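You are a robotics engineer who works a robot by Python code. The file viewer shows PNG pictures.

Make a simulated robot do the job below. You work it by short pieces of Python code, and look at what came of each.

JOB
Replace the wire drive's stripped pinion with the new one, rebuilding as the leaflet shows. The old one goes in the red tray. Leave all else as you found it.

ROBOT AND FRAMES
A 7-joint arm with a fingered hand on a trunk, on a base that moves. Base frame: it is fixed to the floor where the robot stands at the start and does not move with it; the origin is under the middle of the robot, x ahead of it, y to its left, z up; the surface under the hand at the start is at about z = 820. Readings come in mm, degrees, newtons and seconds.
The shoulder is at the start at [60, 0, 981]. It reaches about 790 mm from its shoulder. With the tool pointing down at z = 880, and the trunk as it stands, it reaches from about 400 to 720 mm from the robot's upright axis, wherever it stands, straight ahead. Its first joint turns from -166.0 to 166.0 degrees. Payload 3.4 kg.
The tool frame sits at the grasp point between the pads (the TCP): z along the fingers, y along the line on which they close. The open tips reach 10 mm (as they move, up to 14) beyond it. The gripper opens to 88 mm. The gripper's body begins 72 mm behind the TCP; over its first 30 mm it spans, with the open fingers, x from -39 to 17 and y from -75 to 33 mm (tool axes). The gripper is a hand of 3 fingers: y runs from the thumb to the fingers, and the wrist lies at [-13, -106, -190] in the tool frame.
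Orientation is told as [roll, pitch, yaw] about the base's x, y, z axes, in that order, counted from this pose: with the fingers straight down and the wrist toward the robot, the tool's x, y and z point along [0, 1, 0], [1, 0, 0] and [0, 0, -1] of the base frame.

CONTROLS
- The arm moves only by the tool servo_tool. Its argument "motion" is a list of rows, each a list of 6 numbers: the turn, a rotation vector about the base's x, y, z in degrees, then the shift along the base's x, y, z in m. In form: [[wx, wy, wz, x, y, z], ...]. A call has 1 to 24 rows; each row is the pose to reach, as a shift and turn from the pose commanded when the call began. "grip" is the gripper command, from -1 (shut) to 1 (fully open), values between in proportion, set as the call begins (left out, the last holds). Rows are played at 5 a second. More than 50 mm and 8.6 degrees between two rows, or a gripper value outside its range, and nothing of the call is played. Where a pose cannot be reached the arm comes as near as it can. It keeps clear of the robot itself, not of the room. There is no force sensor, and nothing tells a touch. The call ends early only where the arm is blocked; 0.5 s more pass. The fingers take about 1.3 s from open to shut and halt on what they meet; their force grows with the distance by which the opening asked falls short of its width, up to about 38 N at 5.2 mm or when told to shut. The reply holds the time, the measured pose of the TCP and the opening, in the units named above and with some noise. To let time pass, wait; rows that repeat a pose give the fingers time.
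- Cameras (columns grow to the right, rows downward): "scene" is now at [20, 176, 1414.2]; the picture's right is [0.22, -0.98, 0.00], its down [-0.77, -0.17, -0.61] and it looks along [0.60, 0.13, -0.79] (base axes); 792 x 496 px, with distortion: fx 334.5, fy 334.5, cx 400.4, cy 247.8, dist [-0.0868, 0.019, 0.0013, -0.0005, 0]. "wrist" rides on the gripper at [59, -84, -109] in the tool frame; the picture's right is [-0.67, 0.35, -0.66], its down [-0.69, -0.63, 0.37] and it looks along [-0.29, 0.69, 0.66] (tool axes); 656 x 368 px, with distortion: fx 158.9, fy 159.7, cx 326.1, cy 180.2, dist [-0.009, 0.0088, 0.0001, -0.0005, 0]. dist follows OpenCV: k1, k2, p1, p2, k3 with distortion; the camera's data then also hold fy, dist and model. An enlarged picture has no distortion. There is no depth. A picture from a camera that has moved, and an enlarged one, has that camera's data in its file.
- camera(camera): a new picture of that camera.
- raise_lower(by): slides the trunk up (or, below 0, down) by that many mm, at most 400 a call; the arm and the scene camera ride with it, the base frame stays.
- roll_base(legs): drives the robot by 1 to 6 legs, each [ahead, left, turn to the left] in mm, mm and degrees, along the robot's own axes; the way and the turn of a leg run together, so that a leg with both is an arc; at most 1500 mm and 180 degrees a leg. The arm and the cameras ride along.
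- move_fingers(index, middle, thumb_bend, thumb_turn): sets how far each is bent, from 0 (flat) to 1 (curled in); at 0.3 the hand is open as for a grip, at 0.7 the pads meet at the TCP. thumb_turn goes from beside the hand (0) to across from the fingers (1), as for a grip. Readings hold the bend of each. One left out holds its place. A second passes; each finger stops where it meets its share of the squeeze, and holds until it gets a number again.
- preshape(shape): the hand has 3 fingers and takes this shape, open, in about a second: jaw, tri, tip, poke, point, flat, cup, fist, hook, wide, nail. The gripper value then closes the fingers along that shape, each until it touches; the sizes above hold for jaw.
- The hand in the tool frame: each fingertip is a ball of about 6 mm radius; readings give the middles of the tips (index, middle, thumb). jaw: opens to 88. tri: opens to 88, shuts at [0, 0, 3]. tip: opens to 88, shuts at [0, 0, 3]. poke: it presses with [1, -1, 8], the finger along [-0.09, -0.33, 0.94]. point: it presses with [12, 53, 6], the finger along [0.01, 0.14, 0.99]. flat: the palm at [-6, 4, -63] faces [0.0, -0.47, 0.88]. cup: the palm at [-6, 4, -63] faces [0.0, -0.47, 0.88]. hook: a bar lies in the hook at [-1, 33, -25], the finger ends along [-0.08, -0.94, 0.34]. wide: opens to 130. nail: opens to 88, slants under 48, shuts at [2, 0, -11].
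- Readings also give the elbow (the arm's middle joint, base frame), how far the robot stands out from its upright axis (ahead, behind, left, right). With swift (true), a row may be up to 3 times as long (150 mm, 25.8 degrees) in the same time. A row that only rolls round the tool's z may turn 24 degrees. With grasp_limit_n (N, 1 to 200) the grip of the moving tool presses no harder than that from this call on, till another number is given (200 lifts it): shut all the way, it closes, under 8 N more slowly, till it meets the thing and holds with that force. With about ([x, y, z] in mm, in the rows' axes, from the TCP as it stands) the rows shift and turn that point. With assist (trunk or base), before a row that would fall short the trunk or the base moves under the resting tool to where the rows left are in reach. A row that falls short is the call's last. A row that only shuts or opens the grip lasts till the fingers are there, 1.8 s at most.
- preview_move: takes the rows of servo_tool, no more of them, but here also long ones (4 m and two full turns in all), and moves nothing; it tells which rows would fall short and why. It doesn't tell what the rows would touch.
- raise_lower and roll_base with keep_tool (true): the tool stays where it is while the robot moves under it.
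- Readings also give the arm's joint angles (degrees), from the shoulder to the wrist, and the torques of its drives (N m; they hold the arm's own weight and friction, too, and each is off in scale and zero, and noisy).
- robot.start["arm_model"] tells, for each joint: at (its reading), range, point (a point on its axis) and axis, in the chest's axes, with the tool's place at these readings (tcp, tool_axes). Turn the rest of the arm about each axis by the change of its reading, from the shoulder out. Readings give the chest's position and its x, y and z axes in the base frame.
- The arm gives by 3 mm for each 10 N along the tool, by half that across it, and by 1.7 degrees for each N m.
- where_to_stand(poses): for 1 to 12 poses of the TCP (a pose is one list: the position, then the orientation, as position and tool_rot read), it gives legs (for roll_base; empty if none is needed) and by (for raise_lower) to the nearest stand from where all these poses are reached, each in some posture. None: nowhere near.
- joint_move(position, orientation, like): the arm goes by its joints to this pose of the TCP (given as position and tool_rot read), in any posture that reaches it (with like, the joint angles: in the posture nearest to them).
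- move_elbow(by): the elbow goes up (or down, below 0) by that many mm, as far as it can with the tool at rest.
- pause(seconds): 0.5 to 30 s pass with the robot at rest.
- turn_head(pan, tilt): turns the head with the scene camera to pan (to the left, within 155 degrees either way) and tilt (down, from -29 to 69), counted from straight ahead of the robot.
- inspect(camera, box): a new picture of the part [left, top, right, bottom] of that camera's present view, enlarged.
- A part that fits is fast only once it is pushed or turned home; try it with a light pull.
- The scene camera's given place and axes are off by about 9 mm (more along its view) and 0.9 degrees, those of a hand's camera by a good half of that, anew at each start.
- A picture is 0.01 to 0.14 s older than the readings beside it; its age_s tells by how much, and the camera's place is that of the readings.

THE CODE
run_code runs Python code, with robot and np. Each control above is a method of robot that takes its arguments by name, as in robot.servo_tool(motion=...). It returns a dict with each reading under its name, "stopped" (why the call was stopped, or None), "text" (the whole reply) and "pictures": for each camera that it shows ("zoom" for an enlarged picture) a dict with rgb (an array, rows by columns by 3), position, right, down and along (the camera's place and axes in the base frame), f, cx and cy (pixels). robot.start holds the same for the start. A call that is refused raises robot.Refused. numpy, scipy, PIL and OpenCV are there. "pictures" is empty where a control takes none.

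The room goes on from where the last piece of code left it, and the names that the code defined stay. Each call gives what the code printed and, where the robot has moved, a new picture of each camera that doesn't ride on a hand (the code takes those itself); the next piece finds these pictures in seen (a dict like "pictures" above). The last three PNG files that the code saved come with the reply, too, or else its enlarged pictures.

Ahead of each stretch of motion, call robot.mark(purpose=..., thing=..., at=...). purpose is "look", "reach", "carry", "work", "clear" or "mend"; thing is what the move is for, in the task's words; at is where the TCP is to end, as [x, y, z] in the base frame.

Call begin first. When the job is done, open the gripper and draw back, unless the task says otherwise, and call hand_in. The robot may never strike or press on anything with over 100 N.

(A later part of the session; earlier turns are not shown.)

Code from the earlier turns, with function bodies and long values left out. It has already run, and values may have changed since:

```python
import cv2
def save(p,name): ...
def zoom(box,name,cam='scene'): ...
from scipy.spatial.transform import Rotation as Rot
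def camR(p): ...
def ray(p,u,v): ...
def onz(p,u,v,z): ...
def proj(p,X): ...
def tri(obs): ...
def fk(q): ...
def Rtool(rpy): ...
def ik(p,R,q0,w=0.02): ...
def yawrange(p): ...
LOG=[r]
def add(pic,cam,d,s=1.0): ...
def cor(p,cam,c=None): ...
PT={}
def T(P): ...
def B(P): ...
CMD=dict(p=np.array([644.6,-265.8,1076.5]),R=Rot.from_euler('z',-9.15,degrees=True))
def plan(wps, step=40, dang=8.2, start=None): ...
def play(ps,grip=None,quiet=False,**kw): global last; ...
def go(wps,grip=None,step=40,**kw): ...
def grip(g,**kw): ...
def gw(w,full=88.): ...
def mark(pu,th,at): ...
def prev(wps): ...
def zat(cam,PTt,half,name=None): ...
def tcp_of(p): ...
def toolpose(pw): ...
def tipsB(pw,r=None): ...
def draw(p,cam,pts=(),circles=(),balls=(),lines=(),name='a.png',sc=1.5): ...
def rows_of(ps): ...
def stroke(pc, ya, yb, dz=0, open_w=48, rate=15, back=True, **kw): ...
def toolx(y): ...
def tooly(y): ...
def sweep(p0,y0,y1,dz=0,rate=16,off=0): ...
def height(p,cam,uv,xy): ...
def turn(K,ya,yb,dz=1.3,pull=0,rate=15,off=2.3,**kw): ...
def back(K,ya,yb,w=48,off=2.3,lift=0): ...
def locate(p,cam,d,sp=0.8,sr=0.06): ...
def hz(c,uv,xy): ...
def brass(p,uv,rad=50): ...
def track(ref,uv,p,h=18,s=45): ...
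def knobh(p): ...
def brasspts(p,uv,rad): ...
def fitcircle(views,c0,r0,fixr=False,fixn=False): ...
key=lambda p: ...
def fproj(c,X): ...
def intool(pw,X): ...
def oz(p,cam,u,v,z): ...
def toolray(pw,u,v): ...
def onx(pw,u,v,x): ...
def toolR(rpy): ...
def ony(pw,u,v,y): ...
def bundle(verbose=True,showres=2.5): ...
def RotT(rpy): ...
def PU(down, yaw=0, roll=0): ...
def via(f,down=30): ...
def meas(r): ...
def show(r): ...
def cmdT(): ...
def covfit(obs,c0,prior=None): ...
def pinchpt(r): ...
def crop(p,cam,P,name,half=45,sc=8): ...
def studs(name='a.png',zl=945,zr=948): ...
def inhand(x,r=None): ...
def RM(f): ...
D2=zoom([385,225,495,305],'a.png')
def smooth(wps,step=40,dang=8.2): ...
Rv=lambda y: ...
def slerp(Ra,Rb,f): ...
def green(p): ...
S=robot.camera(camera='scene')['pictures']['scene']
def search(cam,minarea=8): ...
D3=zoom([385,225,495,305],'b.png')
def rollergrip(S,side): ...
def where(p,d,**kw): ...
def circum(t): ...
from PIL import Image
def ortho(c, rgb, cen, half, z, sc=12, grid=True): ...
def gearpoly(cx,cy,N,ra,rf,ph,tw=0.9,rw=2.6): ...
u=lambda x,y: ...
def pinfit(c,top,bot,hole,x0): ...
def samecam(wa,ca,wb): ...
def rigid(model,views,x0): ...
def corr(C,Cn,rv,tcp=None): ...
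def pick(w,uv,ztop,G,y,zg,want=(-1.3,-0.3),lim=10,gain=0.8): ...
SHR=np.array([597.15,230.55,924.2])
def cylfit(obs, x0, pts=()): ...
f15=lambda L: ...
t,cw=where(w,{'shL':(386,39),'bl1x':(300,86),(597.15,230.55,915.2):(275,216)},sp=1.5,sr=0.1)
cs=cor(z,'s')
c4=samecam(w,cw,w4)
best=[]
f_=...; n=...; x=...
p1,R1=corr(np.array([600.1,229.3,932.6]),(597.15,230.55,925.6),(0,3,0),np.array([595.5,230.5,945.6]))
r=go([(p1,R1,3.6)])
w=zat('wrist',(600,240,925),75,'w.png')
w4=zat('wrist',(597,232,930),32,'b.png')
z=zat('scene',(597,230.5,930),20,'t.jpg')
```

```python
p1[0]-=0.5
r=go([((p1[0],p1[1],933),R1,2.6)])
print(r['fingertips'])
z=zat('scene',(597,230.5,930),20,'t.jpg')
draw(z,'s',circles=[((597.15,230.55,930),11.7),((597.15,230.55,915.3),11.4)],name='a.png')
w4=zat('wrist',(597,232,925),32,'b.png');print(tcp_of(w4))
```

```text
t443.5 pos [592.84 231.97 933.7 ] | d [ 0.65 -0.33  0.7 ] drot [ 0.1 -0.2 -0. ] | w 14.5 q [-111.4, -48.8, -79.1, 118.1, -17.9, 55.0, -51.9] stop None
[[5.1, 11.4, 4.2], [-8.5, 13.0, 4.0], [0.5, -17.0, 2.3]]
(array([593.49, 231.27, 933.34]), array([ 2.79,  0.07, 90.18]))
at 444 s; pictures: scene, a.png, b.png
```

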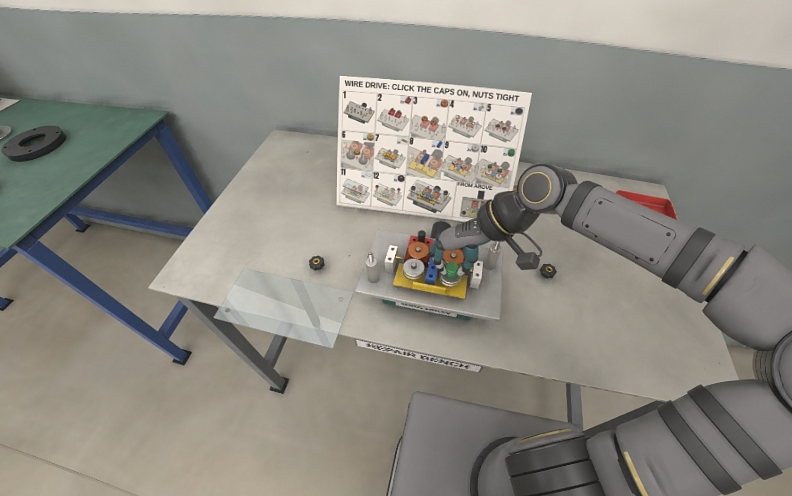

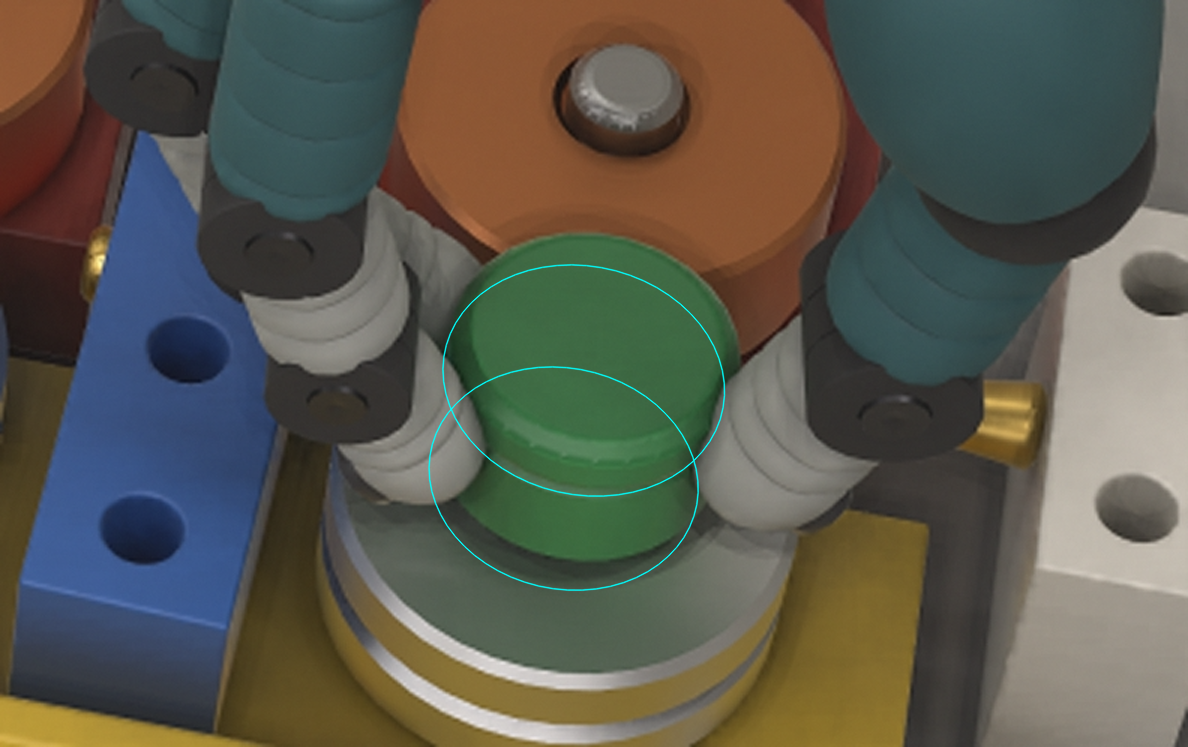

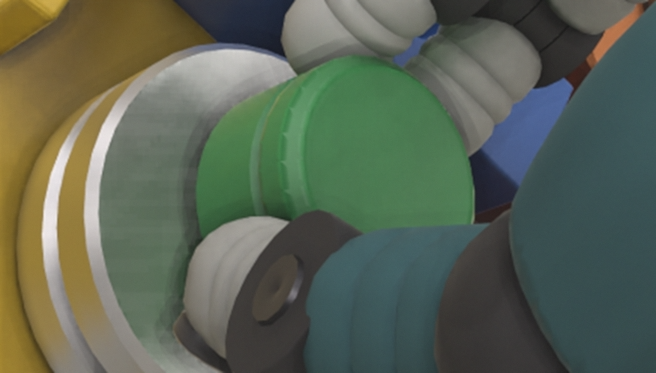

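```python
mark('work','green cap',(p1[0],p1[1],926))
r=go([((p1[0],p1[1],932.5),R1,2.6),((p1[0],p1[1],925.2),R1,1.9)],grip=-1,grasp_limit_n=15)
print(r['fingertips'],r['joint torques'])
z=zat('scene',(597,230.5,930),20,'t.jpg')
draw(z,'s',circles=[((597.15,230.55,930),11.7),((597.15,230.55,915.3),11.4)],name='a.png')
w4=zat('wrist',(597,232,922),32,'b.png');print(tcp_of(w4))
```

```text
t444.8 pos [593.25 232.54 928.7 ] | d [1.07 0.24 3.5 ] drot [ 0.2 -0.2 -0. ] | w 12.9 q [-111.8, -49.0, -80.0, 118.6, -18.2, 54.1, -52.2] stop None
[[5.4, 11.3, 3.0], [-10.2, 12.6, 4.2], [0.9, -14.8, 2.5]] [0.1, 4.98, 2.85, -2.88, -0.4, -0.27, 0.0]
(array([593.08, 232.2 , 927.26]), array([ 2.71, -0.1 , 90.14]))
at 445 s; pictures: scene, a.png, b.png
```

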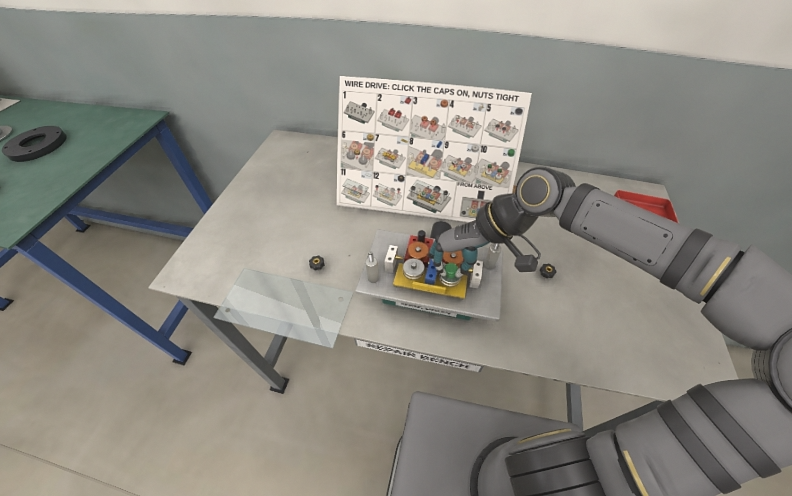

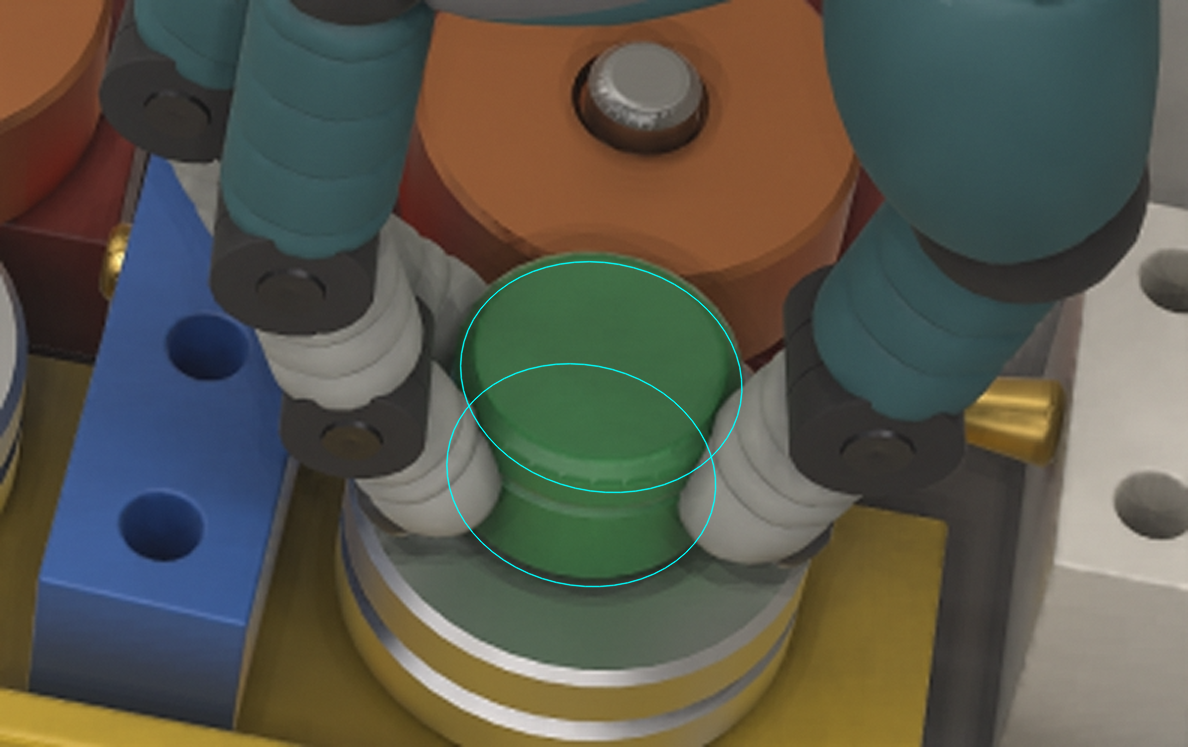

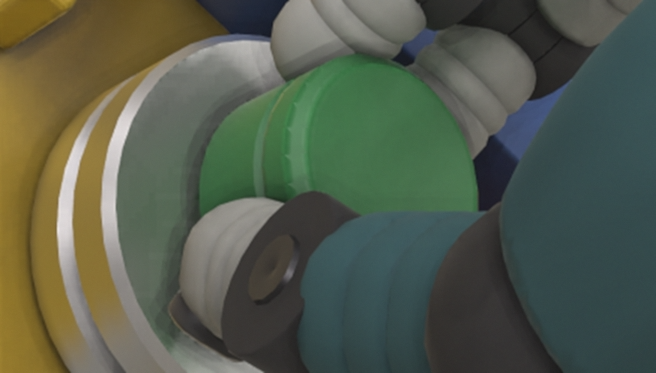

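```python
pics={k:v for k,v in globals().items() if isinstance(v,dict) and 'rgb' in v}
cur=np.array(z['position'])
for k,v in pics.items():
    if np.linalg.norm(np.array(v['position'])-cur)<60:
        c=cor(v,'s');uv=fproj(c,B(np.array([597.15,230.55,931])))[0];H,W=v['rgb'].shape[:2]
        if 0<=uv[0]<W and 0<=uv[1]<H: print(k,np.round(v['position'],1),round(v['f']),v['rgb'][int(uv[1]),int(uv[0])])
import glob
print(sorted(glob.glob('*.png')+glob.glob('*.jpg')))
for i,l in enumerate(LOG):
    if l.get('pictures') and i in range(50,80): print(i,list(l['pictures']),l['clock'])
```

```text
z [ 290.2  204.4 1414.4] 4742 [ 61 102  65]
S1 [ 290.5  204.3 1414.2] 334 [124 146 131]
D1 [ 290.5  204.3 1414.2] 1536 [109 127 113]
S3 [ 291.3  205.  1414.3] 1938 [107 124 111]
S4 [ 291.3  205.  1414.3] 1941 [106 122 112]
S5 [ 291.8  205.  1414.3] 1941 [107 124 113]
S6 [ 289.6  203.6 1414.6] 1941 [107 124 113]
S7 [ 290.3  203.2 1414.2] 1941 [107 124 112]
S8 [ 291.4  205.  1413.9] 1941 [106 124 113]
S9 [ 292.8  205.3 1413.6] 1941 [106 123 112]
S10 [ 291.3  205.  1413.5] 1941 [107 123 112]
Sa [ 291.1  205.3 1413.9] 2066 [79 49 30]
Sb [ 291.4  205.3 1413.8] 2066 [32 19  4]
Sr [ 290.4  205.2 1413.7] 1951 [106 124 111]
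Sd [ 291.2  205.3 1414.5] 1587 [113 110 109]
Sd0 [ 290.5  205.6 1413.5] 1587 [107 127 112]
Sd2 [ 290.3  205.3 1414.6] 1587 [111 108 107]
S_a [ 290.7  205.5 1413.7] 1587 [106 124 112]
S_b [ 290.7  205.1 1413.8] 1414 [63 61 59]
D2 [ 290.4  206.3 1413.9] 2066 [ 78 137  86]
S [ 290.7  205.  1413.6] 334 [ 82 144  91]
D3 [ 291.6  204.3 1414.2] 2066 [ 80 140  88]
D4 [ 291.6  204.3 1413.8] 2066 [82 50 30]
S21 [ 291.3  205.3 1413.9] 2066 [77 47 30]
ca [ 284.   200.8 1420.2] 2066 [98 95 89]
cb [ 284.3  200.8 1420.1] 2066 [102  99  93]
z2 [ 291.4  205.3 1413.8] 4147 [40 29 12]
zP [ 291.3  204.1 1412.7] 4742 [54 36 26]
zP2 [ 291.3  204.1 1412.7] 3134 [51 35 26]
zE [ 291.5  204.2 1413.6] 4395 [52 35 27]
zE2 [ 291.5  204.2 1413.6] 4742 [55 37 27]
cs [ 283.9  200.  1420.5] 4742 [ 59 104  62]
['a.png', 'b.png', 'c.png', 't.jpg', 'tmp.jpg', 'w.jpg', 'w.png', 'w0.jpg', 'w0.png']
at 445 s; pictures: none, as the robot has not moved
```

```python
def capcmp(ps,cen=(597.15,230.55),name='a.png'):
    out=[]
    for p in ps:
        im,f=ortho(cor(p,'s'),p['rgb'],(cen[0]-4,cen[1]),(26,20),930,sc=12)
        im=im.copy()
        for k in range(-30,21,2):
            y_=f((cen[0]+k,0))[1]//16;cv2.line(im,(0,y_),(25 if k%10 else 60,y_),(255,255,0),1);
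        cv2.circle(im,f(cen),int(11.7*12*16),(0,255,255),1,cv2.LINE_AA,4)
        out.append(im)
    Image.fromarray(np.hstack(out)).save(name)
capcmp([D2,D3,z])
```

```text
at 445 s; pictures: a.png
```

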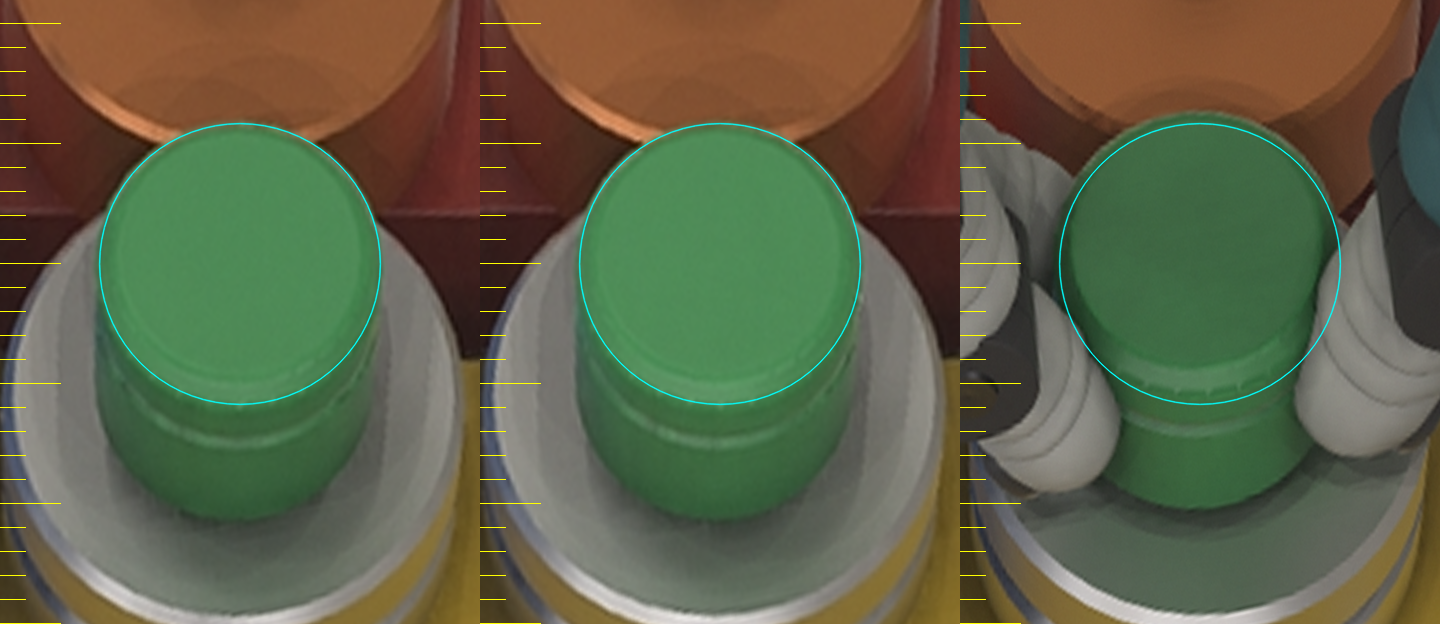

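```python
r=go([((p1[0]+0.7,p1[1]-0.4,924.9),R1,2),((p1[0]+0.7,p1[1]-0.4,922),R1,1.5)],grip=-1,grasp_limit_n=22)
print(r['fingertips'],r['joint torques'])
z1=zat('scene',(597,230.5,930),20,'t.jpg')
capcmp([D3,z,z1])
w4=zat('wrist',(597,232,922),32,'b.png');print(tcp_of(w4))
```

```text
t445.7 pos [593.51 230.96 926.1 ] | d [ 0.62 -0.94  4.1 ] drot [ 0.1 -0.3  0.1] | w 12.4 q [-111.9, -49.1, -80.3, 118.9, -18.3, 53.7, -52.4] stop None
[[5.7, 9.1, 3.0], [-9.9, 12.1, 2.9], [0.9, -14.8, 2.5]] [1.14, 5.49, 1.78, -2.22, -1.02, -0.48, -0.07]
(array([591.91, 231.18, 924.76]), array([ 2.81, -0.03, 90.14]))
at 446 s; pictures: scene, a.png, b.png
```

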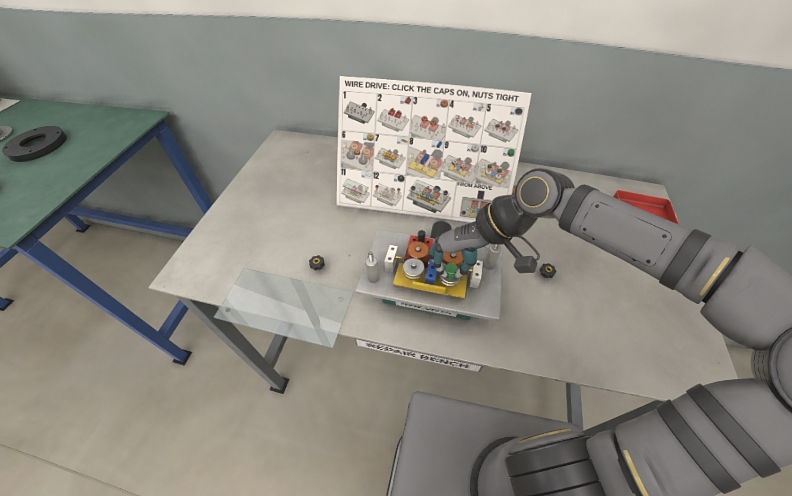

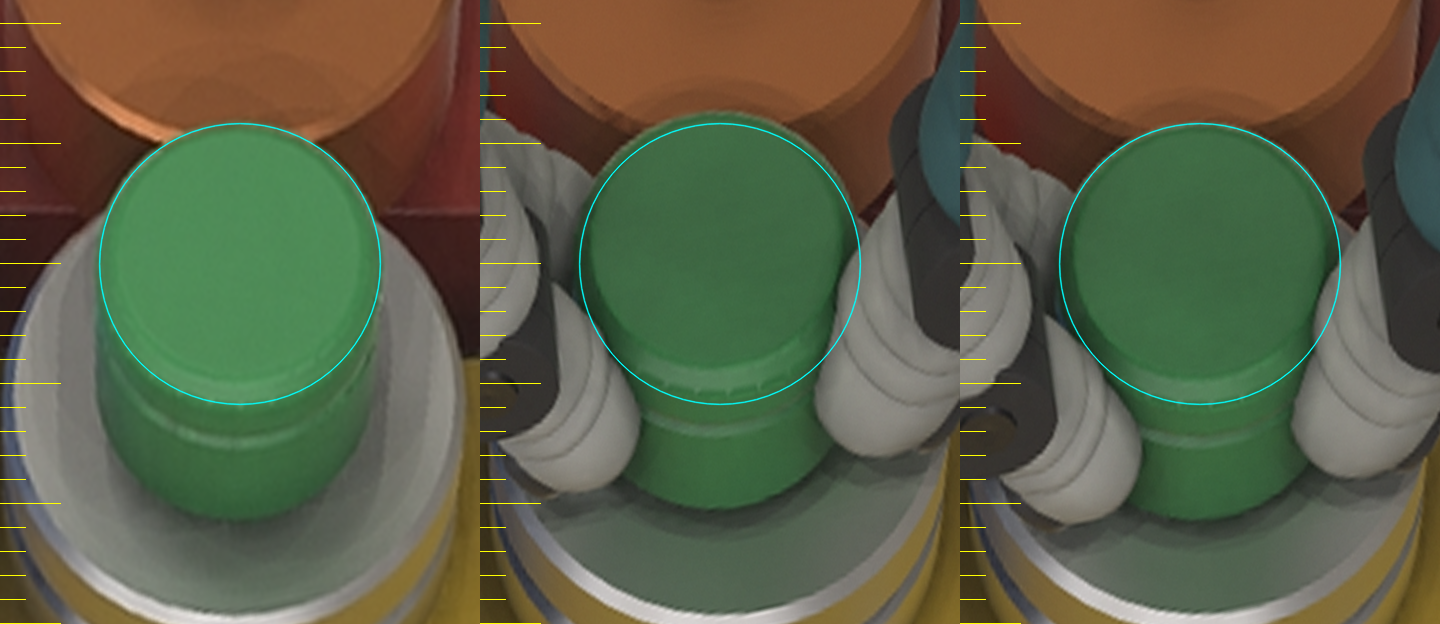

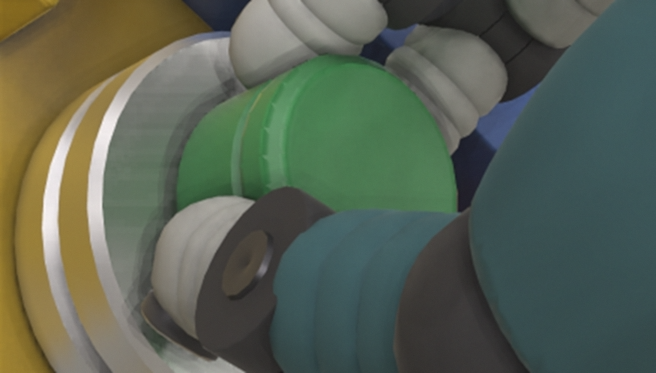

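```python
q=(p1[0]+0.7,p1[1]-0.6)
r=go([((*q,924),R1,1),((*q,925.5),R1,0.75),((*q,929.5),R1,1.4)],grip=-1,grasp_limit_n=2.5)
print(r['fingertips'],r['joint torques'])
z2=zat('scene',(597,230.5,930),20,'t.jpg')
capcmp([D3,z1,z2])
```

```text
t447.5 pos [593.21 231.52 927.6 ] | d [ 0.33 -0.18 -1.9 ] drot [ 0.1 -0.3  0.1] | w 15.9 q [-111.5, -49.0, -79.8, 118.8, -18.1, 54.1, -52.3] stop None
[[6.3, 11.4, 3.2], [-9.8, 13.8, 3.5], [0.9, -17.1, 3.1]] [1.22, 5.51, 5.27, -5.28, 0.09, -0.53, 0.04]
at 448 s; pictures: scene, a.png
```

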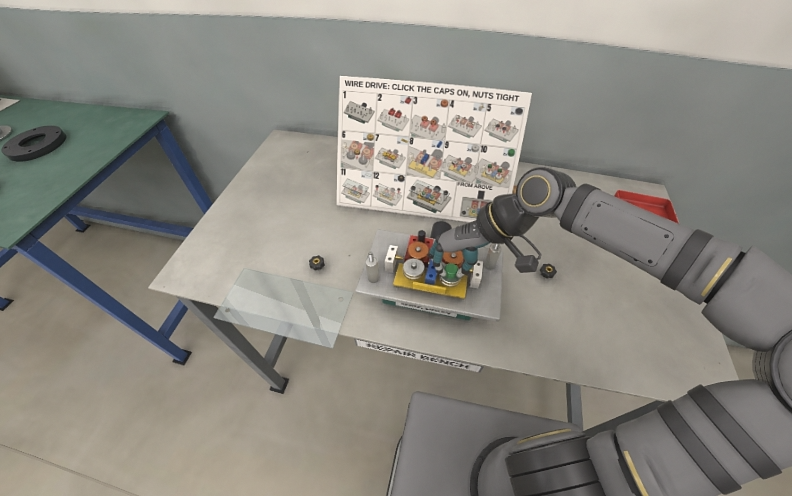

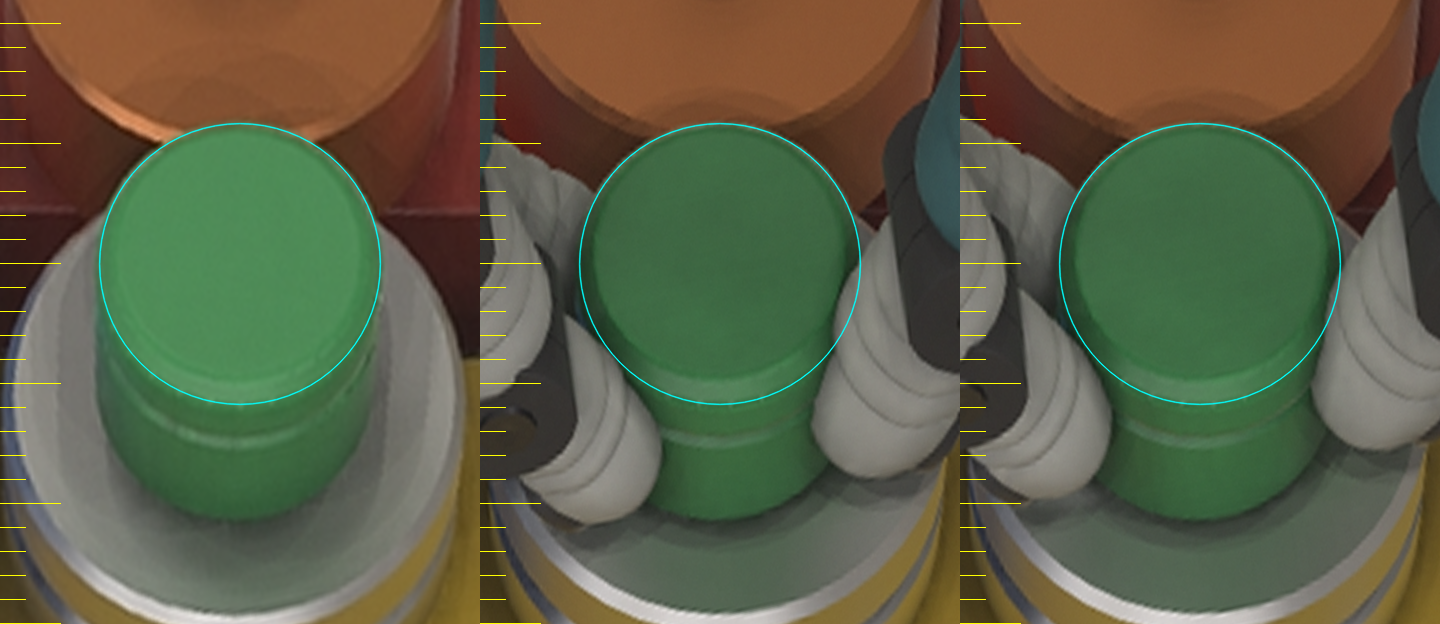

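```python
mark('clear','green cap',(640,60,1010))
r=grip(gw(35),grasp_limit_n=6)
r=go([((*q,950),90,12),((600,205,990),84,35),((640,60,1015),45,40)])
print(T(r['elbow']),r['stands out'])
mark('look','fallen green cap',(640,60,1015))
r=robot.turn_head(pan=-80,tilt=45);last=r
S=r['pictures']['scene']
print(fproj(cor(S,'s'),B(np.array([231,-1619,10.]))))
```

```text
t448.9 pos [593.92 231.54 929.1 ] | d [ 1.04 -0.16 -0.4 ] drot [ 0.1 -0.4  0.1] | w 33.5 q [-111.5, -49.0, -79.8, 118.6, -18.1, 54.2, -52.3] stop None
 tips [[4.7, 23.6, 4.0], [-8.6, 24.1, 3.7], [-0.1, -24.8, 3.1]] bend [0.54, 0.54, 0.55, 1.0]
t451.3 pos [ 640.46   59.26 1017.2 ] | d [ 0.46 -0.74  2.2 ] drot [ 0.42 -0.14  0.2 ] | w 33.3 q [-72.9, -44.8, -63.2, 113.5, -19.7, 57.8, -32.6] stop None
[ 271.55 -102.3  1172.7 ] [456.0, 280.0, 268.0, 267.0]
Traceback (most recent call last):
  File "code183", line 7, in <module>
    S=r['pictures']['scene']
      ~~~~~~~~~~~~~^^^^^^^^^
KeyError: 'scene'
at 453 s; pictures: scene
```

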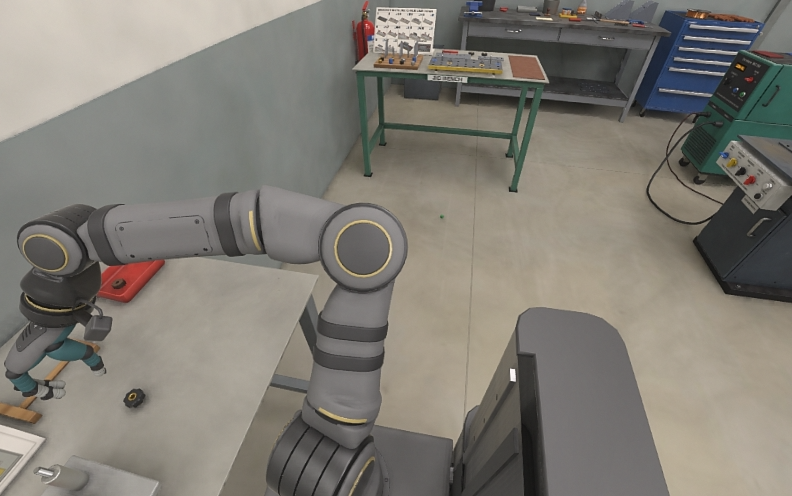

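```python
S=seen['scene']
print(fproj(cor(S,'s'),B(np.array([231,-1619,10.]))))
zf=zoom([428,208,456,226],'a.png')
for n,uv in (('cap',(442,217)),('legL',(368,175)),('legR',(514,191)),('welder',(725,293)),('welder2',(695,243)),('cable',(648,192)),('wall',(330,200)),('welder3',(790,300))): print(n,oz(S,'s',*uv,0 if n!='cap' else 11))
```

```text
[[441.95 216.26]]
cap [  229.93 -1610.02    11.  ]
legL [  853.08 -2045.43     0.  ]
legR [ -274.1  -2028.67     0.  ]
welder [-1438.72 -1249.71     0.  ]
welder2 [-1447.85 -1670.92     0.  ]
cable [-1329.46 -2231.82     0.  ]
wall [ 1040.87 -1677.25     0.  ]
welder3 [-1808.51 -1260.83     0.  ]
at 453 s; pictures: a.png
```

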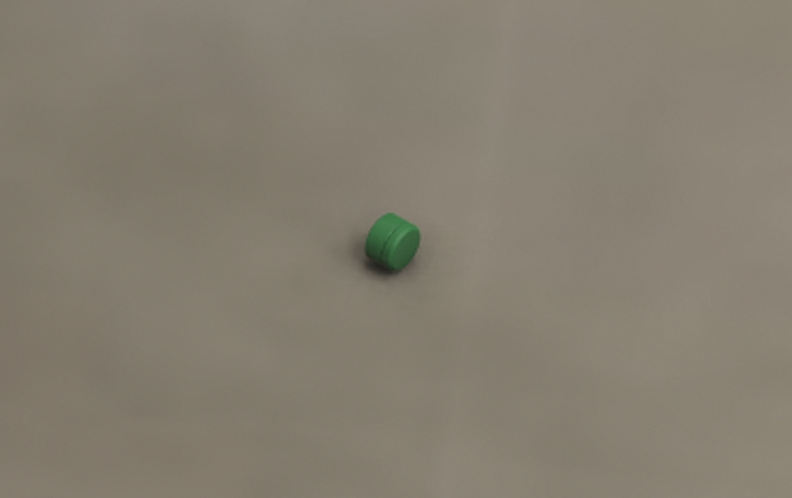

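```python
def capR(mu,tilt):
    # mouth direction mu (deg, T); tool x toward the mouth at tilt 0; tilt>0: fingers point toward the mouth
    yaw=mu-90;ax=np.array(tooly(yaw))
    R=Rot.from_rotvec(np.radians(tilt)*ax)*Rot.from_euler('z',yaw,degrees=True)
    return R
R=capR(-39,30);print(R.apply([0,0,-1]),R.apply([0,1,0]),R.apply([1,0,0]))
poses=[[*map(float,B(np.array([230,-1612,zz]))),*map(float,RotT(capR(-39,t_)).as_euler('xyz',degrees=True))] for zz,t_ in ((13,30),(15,-40),(14,0),(120,30))]
r=robot.where_to_stand(poses=poses);print(r['text'])
```

```text
[ 0.39 -0.31 -0.87] [ 0.67 -0.55  0.5 ] [-0.63 -0.78  0.  ]
legs: None
by: None
at 453 s; pictures: scene
```

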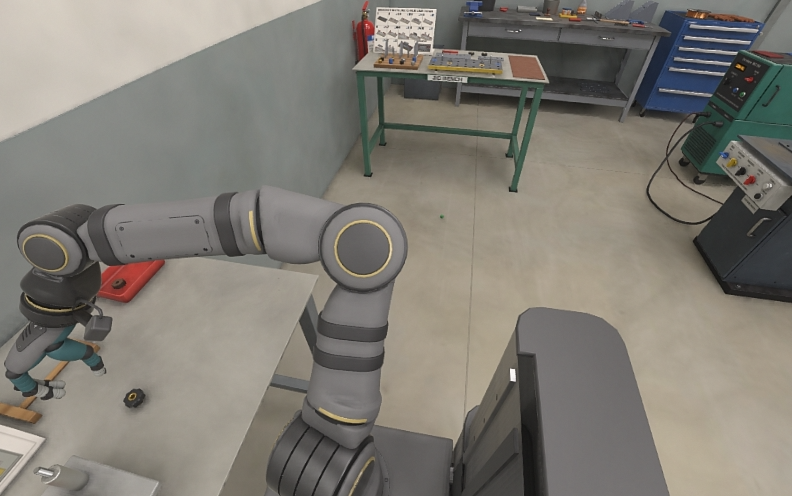

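```python
def pose6(P,R): return [*map(float,B(np.array(P,float))),*map(float,RotT(R).as_euler('xyz',degrees=True))]
for P,R,n in (((230,-1612,14),capR(-39,0),'far v'),((230,-1612,120),capR(-39,0),'far 120'),((230,-1612,300),capR(-39,0),'far 300'),((780,72,14),0,'near v'),((780,72,60),0,'near 60'),((780,72,120),0,'near 120'),((780,72,14),capR(90,30),'near 30'),((780,72,14),capR(90,-40),'near -40')):
    r=robot.where_to_stand(poses=[pose6(P,R)]);print(n,r['text'].replace('\n',' '))
```

```text
far v legs: [[0.0, -1200.0, 0.0], [0.0, 0.0, -30.0]] by: -400.0
far 120 legs: [[0.0, -1200.0, 0.0], [0.0, 0.0, -15.0]] by: -400.0
far 300 legs: [[0.0, -1200.0, 0.0]] by: -300.0
near v legs: [[150.0, 0.0, 0.0]] by: -400.0
near 60 legs: [[75.0, 0.0, 0.0]] by: -400.0
near 120 legs: [] by: -400.0
near 30 legs: [[150.0, -75.0, 0.0]] by: -400.0
near -40 legs: [[150.0, 75.0, 0.0]] by: -400.0
at 453 s; pictures: scene
```

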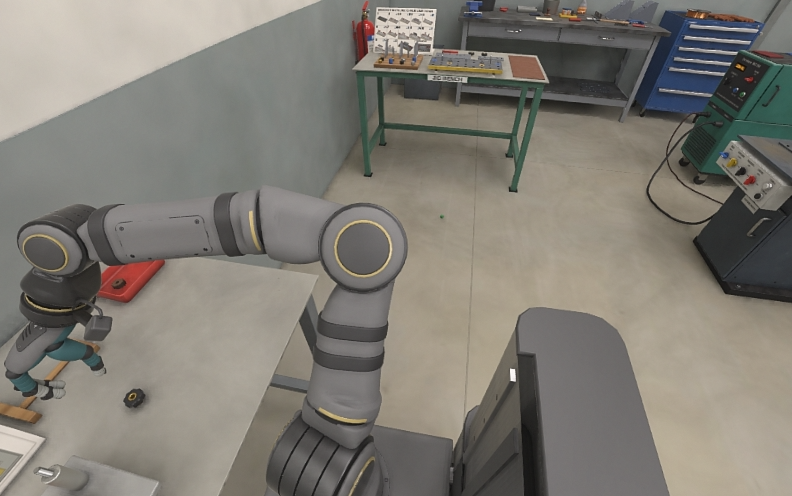

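```python
RT0m=np.array([[0,1,0],[1,0,0],[0,0,-1.]]).T
def iks(P,R,chz=528,seeds=None):
    out=[]
    for q0 in seeds or ([0,100,0,60,0,-40,0],[-20,100,30,60,-60,40,40],[20,100,-30,60,60,40,-40]):
        q,e=ik(np.array([P[0],P[1],P[2]-chz]),R.as_matrix()@RT0m,np.array(q0,float),w=0.002);out.append((e,q))
    return min(out,key=lambda x:x[0])
for yaw in (0,-30,30,90,180):
  for X in (380,420,460,500,540):
    s=f'yaw {yaw} X {X}: '
    for t_ in (30,0,-40):
        e,q=iks((X,0,14),capR(yaw+90,t_));s+=f' | {e:.0f} q2 {q[1]:.0f} q4 {q[3]:.0f} q6 {q[5]:.0f}'
    print(s)
```

```text
yaw 0 X 380:  | 0 q2 93 q4 98 q6 -43 | 0 q2 86 q4 109 q6 -52 | 0 q2 94 q4 96 q6 62
yaw 0 X 420:  | 0 q2 94 q4 91 q6 -35 | 0 q2 85 q4 103 q6 -45 | 0 q2 95 q4 89 q6 -41
yaw 0 X 460:  | 0 q2 96 q4 83 q6 -29 | 0 q2 85 q4 95 q6 -37 | 0 q2 97 q4 81 q6 -36
yaw 0 X 500:  | 0 q2 98 q4 73 q6 -28 | 0 q2 87 q4 86 q6 -30 | 0 q2 97 q4 72 q6 43
yaw 0 X 540:  | 0 q2 100 q4 61 q6 -28 | 0 q2 90 q4 75 q6 -22 | 0 q2 101 q4 59 q6 41
yaw -30 X 380:  | 0 q2 95 q4 106 q6 -64 | 0 q2 87 q4 107 q6 -55 | 0 q2 95 q4 80 q6 53
yaw -30 X 420:  | 0 q2 94 q4 101 q6 -57 | 0 q2 87 q4 101 q6 -49 | 0 q2 97 q4 70 q6 54
yaw -30 X 460:  | 0 q2 93 q4 94 q6 -50 | 0 q2 87 q4 93 q6 -43 | 0 q2 111 q4 58 q6 41
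yaw -30 X 500:  | 0 q2 94 q4 86 q6 -43 | 0 q2 99 q4 83 q6 -12 | 0 q2 109 q4 38 q6 60
yaw -30 X 540:  | 0 q2 96 q4 77 q6 -35 | 0 q2 91 q4 72 q6 -28 | 13 q2 115 q4 23 q6 60
yaw 30 X 380:  | 0 q2 98 q4 82 q6 -68 | 0 q2 87 q4 105 q6 -54 | 0 q2 96 q4 106 q6 -68
yaw 30 X 420:  | 0 q2 95 q4 73 q6 46 | 0 q2 98 q4 98 q6 -18 | 0 q2 95 q4 100 q6 -61
yaw 30 X 460:  | 0 q2 99 q4 61 q6 46 | 0 q2 88 q4 89 q6 -42 | 0 q2 94 q4 94 q6 -54
yaw 30 X 500:  | 0 q2 106 q4 44 q6 51 | 0 q2 89 q4 79 q6 -34 | 0 q2 95 q4 86 q6 -47
yaw 30 X 540:  | 8 q2 115 q4 23 q6 52 | 0 q2 94 q4 67 q6 -14 | 0 q2 97 q4 76 q6 -39
yaw 90 X 380:  | 0 q2 110 q4 36 q6 76 | 0 q2 93 q4 82 q6 29 | 0 q2 105 q4 98 q6 -87
yaw 90 X 420:  | 15 q2 115 q4 21 q6 79 | 0 q2 95 q4 71 q6 35 | 0 q2 104 q4 91 q6 -82
yaw 90 X 460:  | 36 q2 115 q4 17 q6 78 | 0 q2 96 q4 57 q6 -50 | 0 q2 104 q4 83 q6 -77
yaw 90 X 500:  | 57 q2 115 q4 14 q6 76 | 0 q2 112 q4 34 q6 55 | 0 q2 105 q4 74 q6 -72
yaw 90 X 540:  | 80 q2 114 q4 14 q6 72 | 17 q2 115 q4 15 q6 62 | 0 q2 107 q4 62 q6 -66
yaw 180 X 380:  | 0 q2 114 q4 35 q6 87 | 0 q2 113 q4 57 q6 -81 | 0 q2 114 q4 31 q6 -89
yaw 180 X 420:  | 15 q2 115 q4 21 q6 85 | 0 q2 108 q4 33 q6 -79 | 17 q2 115 q4 22 q6 88
yaw 180 X 460:  | 36 q2 115 q4 17 q6 84 | 17 q2 115 q4 15 q6 -84 | 38 q2 115 q4 18 q6 87
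yaw 180 X 500:  | 58 q2 115 q4 14 q6 83 | 40 q2 115 q4 14 q6 -82 | 60 q2 115 q4 15 q6 86
yaw 180 X 540:  | 80 q2 114 q4 14 q6 81 | 64 q2 113 q4 14 q6 -79 | 82 q2 115 q4 14 q6 85
at 453 s; pictures: none, as the robot has not moved
```

```python
def legsim(st,legs,n=30,twist=True):
    x,y,h=st;out=[]
    for a,l,t in legs:
        th=np.radians(t);h0=np.radians(h)
        for i in range(1,n+1):
            s=i/n
            if twist and abs(th)>1e-6:
                A=np.sin(th*s)/th;Bc=(1-np.cos(th*s))/th;dx,dy=A*a-Bc*l,Bc*a+A*l
            else: dx,dy=a*s,l*s
            out.append((x+dx*np.cos(h0)-dy*np.sin(h0),y+dx*np.sin(h0)+dy*np.cos(h0),h+t*s))
        x,y,h=out[-1]
    return np.array(out)
def legto(st,en):
    t=en[2]-st[2];th=np.radians(t);h0=np.radians(st[2]);d=np.array(en[:2])-st[:2]
    d=np.array([[np.cos(h0),np.sin(h0)],[-np.sin(h0),np.cos(h0)]])@d
    if abs(th)>1e-6:
        A=np.sin(th)/th;Bc=(1-np.cos(th))/th;d=np.linalg.solve([[A,-Bc],[Bc,A]],d)
    return [float(round(d[0],1)),float(round(d[1],1)),float(round(t,2))]
OBST=np.array([(a,b) for a in np.arange(478,1100,20) for b in (-330,-268)])
def clear(path):
    m=1e9
    for x,y,h in path:
        c_,s_=np.cos(np.radians(h)),np.sin(np.radians(h));d=OBST-[x,y];u=d@[c_,s_];v=d@[-s_,c_]
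        m=min(m,np.hypot(np.maximum(np.maximum(u-305,-282-u),0),np.maximum(abs(v)-268,0)).min())
    return m
def standT(r):
    x,y,h=r['robot x, y, heading'];p=T(np.array([x,y,0.]));return np.array([p[0],p[1],h+9.2])
HOME=standT(last);print(HOME)
way=[HOME,(40,-20,-15),(90,-520,-80),(468,-1188,-120)]
legs=[legto(np.array(a,float),b) for a,b in zip(way,way[1:])];print(legs)
for tw in (True,False):
    p=legsim(HOME,legs,twist=tw);print(p[-1],clear(p))
```

```text
[233.63  72.38   0.  ]
[[-180.4, -117.2, -15.0], [424.8, -317.7, -65.0], [604.4, 498.3, -40.0]]
[  468.   -1187.96  -120.  ] 0.0
[ 977.01 -970.33 -120.  ] 0.0
at 453 s; pictures: none, as the robot has not moved
```

```python
for way in ([HOME,(-10,30,-15),(20,-380,-80),(396,-1156,-110)],[HOME,(0,50,-20),(10,-150,-75),(290,-950,-75),(396,-1156,-110)],[HOME,(10,60,0),(0,-120,-70),(300,-950,-70),(396,-1156,-110)]):
    legs=[legto(np.array(a,float),b) for a,b in zip(way,way[1:])];print(legs)
    for tw in (True,False):
        p=legsim(HOME,legs,twist=tw);print(p[-1],clear(p))
```

```text
[[-236.7, -74.0, -15.0], [340.5, -269.1, -65.0], [748.8, 447.3, -30.0]]
[  395.97 -1155.97  -110.  ] 14.25663399240066
[  826.71 -1009.43  -110.  ] 0.0
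[[-227.3, -62.9, -20.0], [160.3, -132.8, -55.0], [845.2, 63.4, 0.0], [204.3, 116.7, -35.0]]
[  396.05 -1155.94  -110.  ] 39.25833811251471
[  557.14 -1137.26  -110.  ] 5.993341486391405
[[-223.6, -12.4, 0.0], [101.2, -163.1, -70.0], [882.6, -2.0, 0.0], [210.2, 98.0, -40.0]]
[  396.04 -1155.98  -110.  ] 68.9666154890455
[  575.2  -1097.18  -110.  ] 0.0
at 453 s; pictures: none, as the robot has not moved
```

```python
legs=[[-230.,0.,0.],[0.,0.,-72.],[1040.,0.,0.]]
p=legsim(HOME,legs);legs.append(legto(p[-1],(396,-1156,-110)));print(legs,clear(legsim(HOME,legs)))
mark('mend','fallen green cap',(245,-1535,1015))
r=robot.roll_base(legs=legs);last=r;print(r['stopped'],standT(r),meas(r)[0],meas(r)[1].as_euler('xyz',degrees=True))
def sync(r):
    CMD['p']=np.array(r['position'],float);CMD['R']=Rot.from_euler('xyz',r['tool_rot'],degrees=True)
sync(r)
```

```text
[[-230.0, 0.0, 0.0], [0.0, 0.0, -72.0], [1040.0, 0.0, 0.0], [242.4, 76.6, -38.0]] 58.80667438959523
None [  375.53 -1152.08  -110.1 ] [  221.48 -1526.93  1017.8 ] [  0.   -0.4 -65.3]
at 465 s; pictures: scene
```

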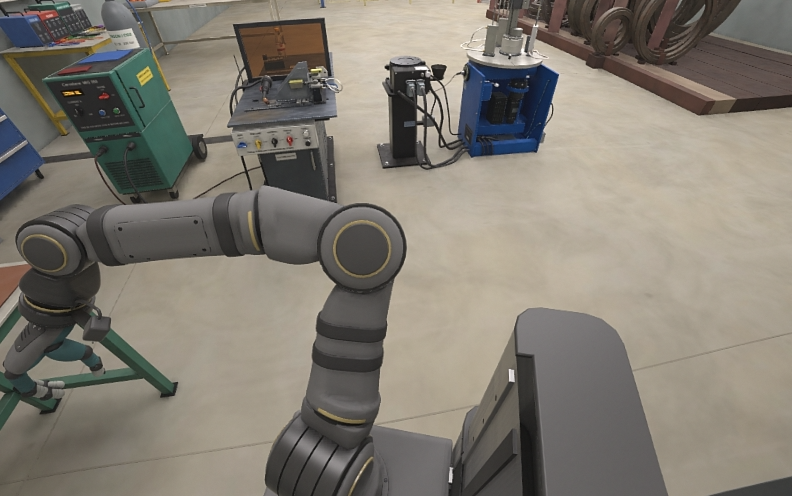

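```python
r=robot.turn_head(pan=-12,tilt=60)
mark('mend','fallen green cap',(221,-1527,568))
r=robot.raise_lower(by=-400);print(r['stopped'],r['trunk travel left (down, up)'])
r=robot.raise_lower(by=-50);print(r['stopped'],r['trunk travel left (down, up)'],r['chest position']);last=r;sync(r);print(cmdT()[0],T(r['elbow']))
zf=zat('scene',(230,-1612,11),10,'a.png')
```

```text
None [-54.0, 536.0]
None [-4.0, 586.0] [187.9, -1195.8, 532.2]
[  222.73 -1527.14   566.9 ] [  200.29 -1126.57   727.6 ]
at 474 s; pictures: scene, a.png
```

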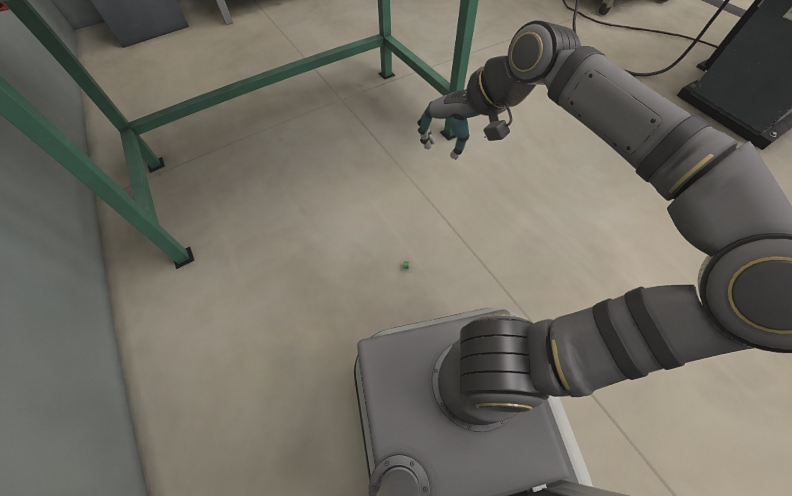

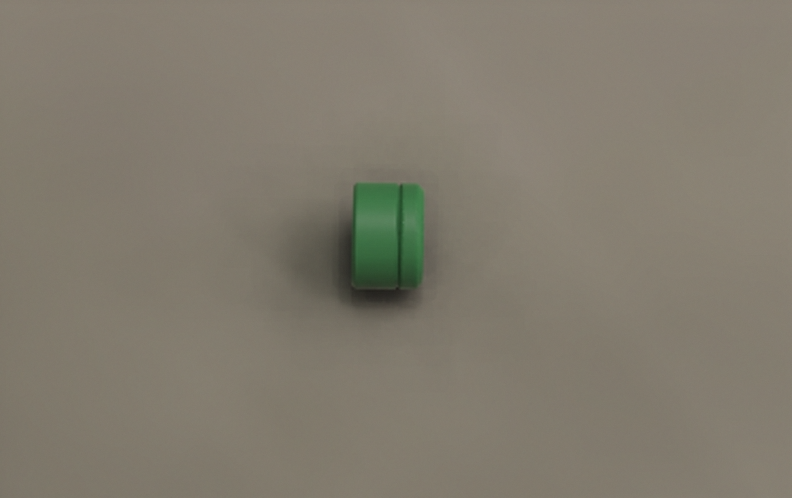

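```python
CF=oz(zf,'s',388,236,11.6);m_=oz(zf,'s',352,236,11.6)-oz(zf,'s',424,236,11.6);MU=np.degrees(np.arctan2(m_[1],m_[0]));print(CF,m_,np.linalg.norm(m_),MU)
print(last['joint angles'],cmdT()[1].as_euler('xyz',degrees=True))
R30=capR(MU,32);Rm=capR(MU,-38);R0=capR(MU,0)
prev([((CF[0],CF[1],400),capR(MU,10)),((CF[0],CF[1],200),R30),((CF[0],CF[1],60),R30),((CF[0],CF[1],13),R30),((CF[0],CF[1],25),R0),((CF[0],CF[1],15),Rm),((CF[0],CF[1],14),R0),((CF[0],CF[1],200),R0)])
```

```text
[  229.11 -1614.03    11.6 ] [13.7  -8.74  0.  ] 16.245601238271632 -32.53489537998215
[-72.9, -44.9, -63.2, 113.6, -19.9, 57.8, -32.6] [  0.   -0.5 -65.3]
every row is in reach
fingertips at the last pose, as now bent (base frame): [[-45.0, -1651.0, 196.0], [-55.0, -1642.0, 197.0], [-16.0, -1612.0, 197.0]]
at 474 s; pictures: scene
```

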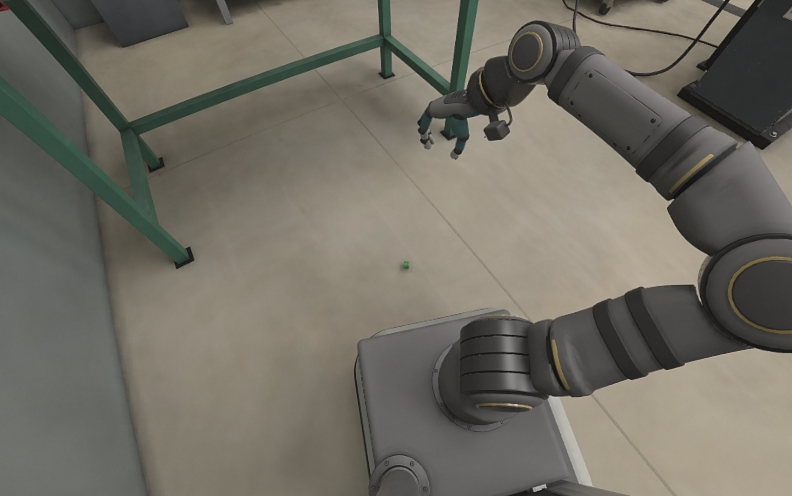

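```python
G=np.array([CF[0],CF[1],15.2])
mark('mend','fallen green cap',G)
r=go([((CF[0],CF[1]+15,380),capR(MU,8),40),((CF[0],CF[1],180),R30,40),((CF[0],CF[1],75),R30,30),((CF[0],CF[1],42),R30,12)])
print(T(r['elbow']),r['fingertips'],r['chest position'])
w=zat('wrist',CF,55,'w.png');print(tcp_of(w))
z=zat('scene',CF+[0,0,10],22,'a.png')
```

```text
t480.9 pos [  229.25 -1613.71    44.2 ] | d [0.14 0.33 2.2 ] drot [0.36 0.01 0.34] | w 33.3 q [42.9, 95.4, 27.0, 90.3, -39.8, -28.1, 11.9] stop None
[  132.79 -1335.85   478.3 ] [[4.7, 23.6, 4.0], [-8.6, 24.1, 3.7], [-0.1, -24.8, 3.1]] [187.8, -1196.0, 531.9]
(array([  230.08, -1612.73,    42.1 ]), array([  31.86,    0.23, -122.1 ]))
at 481 s; pictures: scene, w.png, a.png
```

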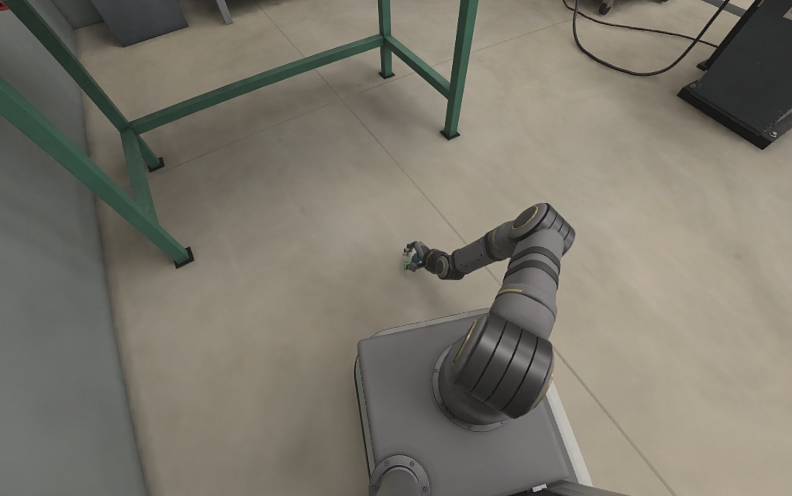

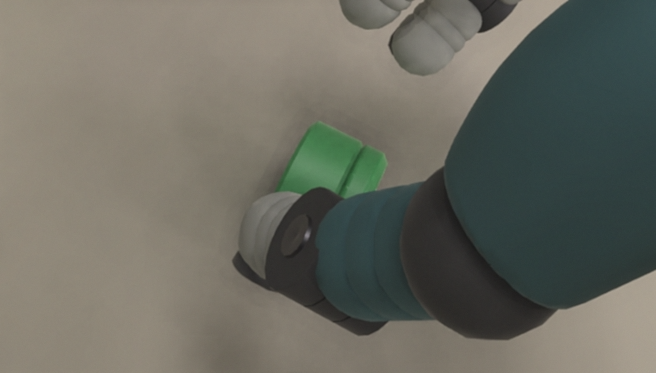

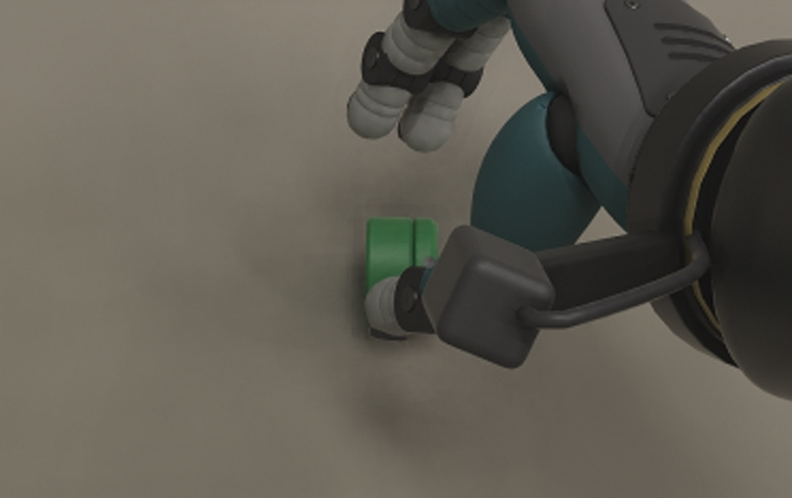

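```python
mv=np.array([np.cos(np.radians(MU)),np.sin(np.radians(MU)),0]);yv=np.array(tooly(MU-90))
def capl(C,ax):
    e1=np.cross(ax,[0.1,0.2,1]);e1/=np.linalg.norm(e1);e2=np.cross(ax,e1);t=np.linspace(0,2*np.pi,40)
    return [C+s*ax+rr*(np.outer(np.cos(t),e1)+np.outer(np.sin(t),e2)) for s,rr in ((8.1,11.6),(-6.7,11.7),(-8.1,10.3))]
draw(w,'w',lines=capl(CF,mv),balls=tipsB(w),name='w.png')
draw(z,'s',lines=capl(CF,mv),balls=tipsB(w),name='a.png')
```

```text
at 481 s; pictures: w.png, a.png
```

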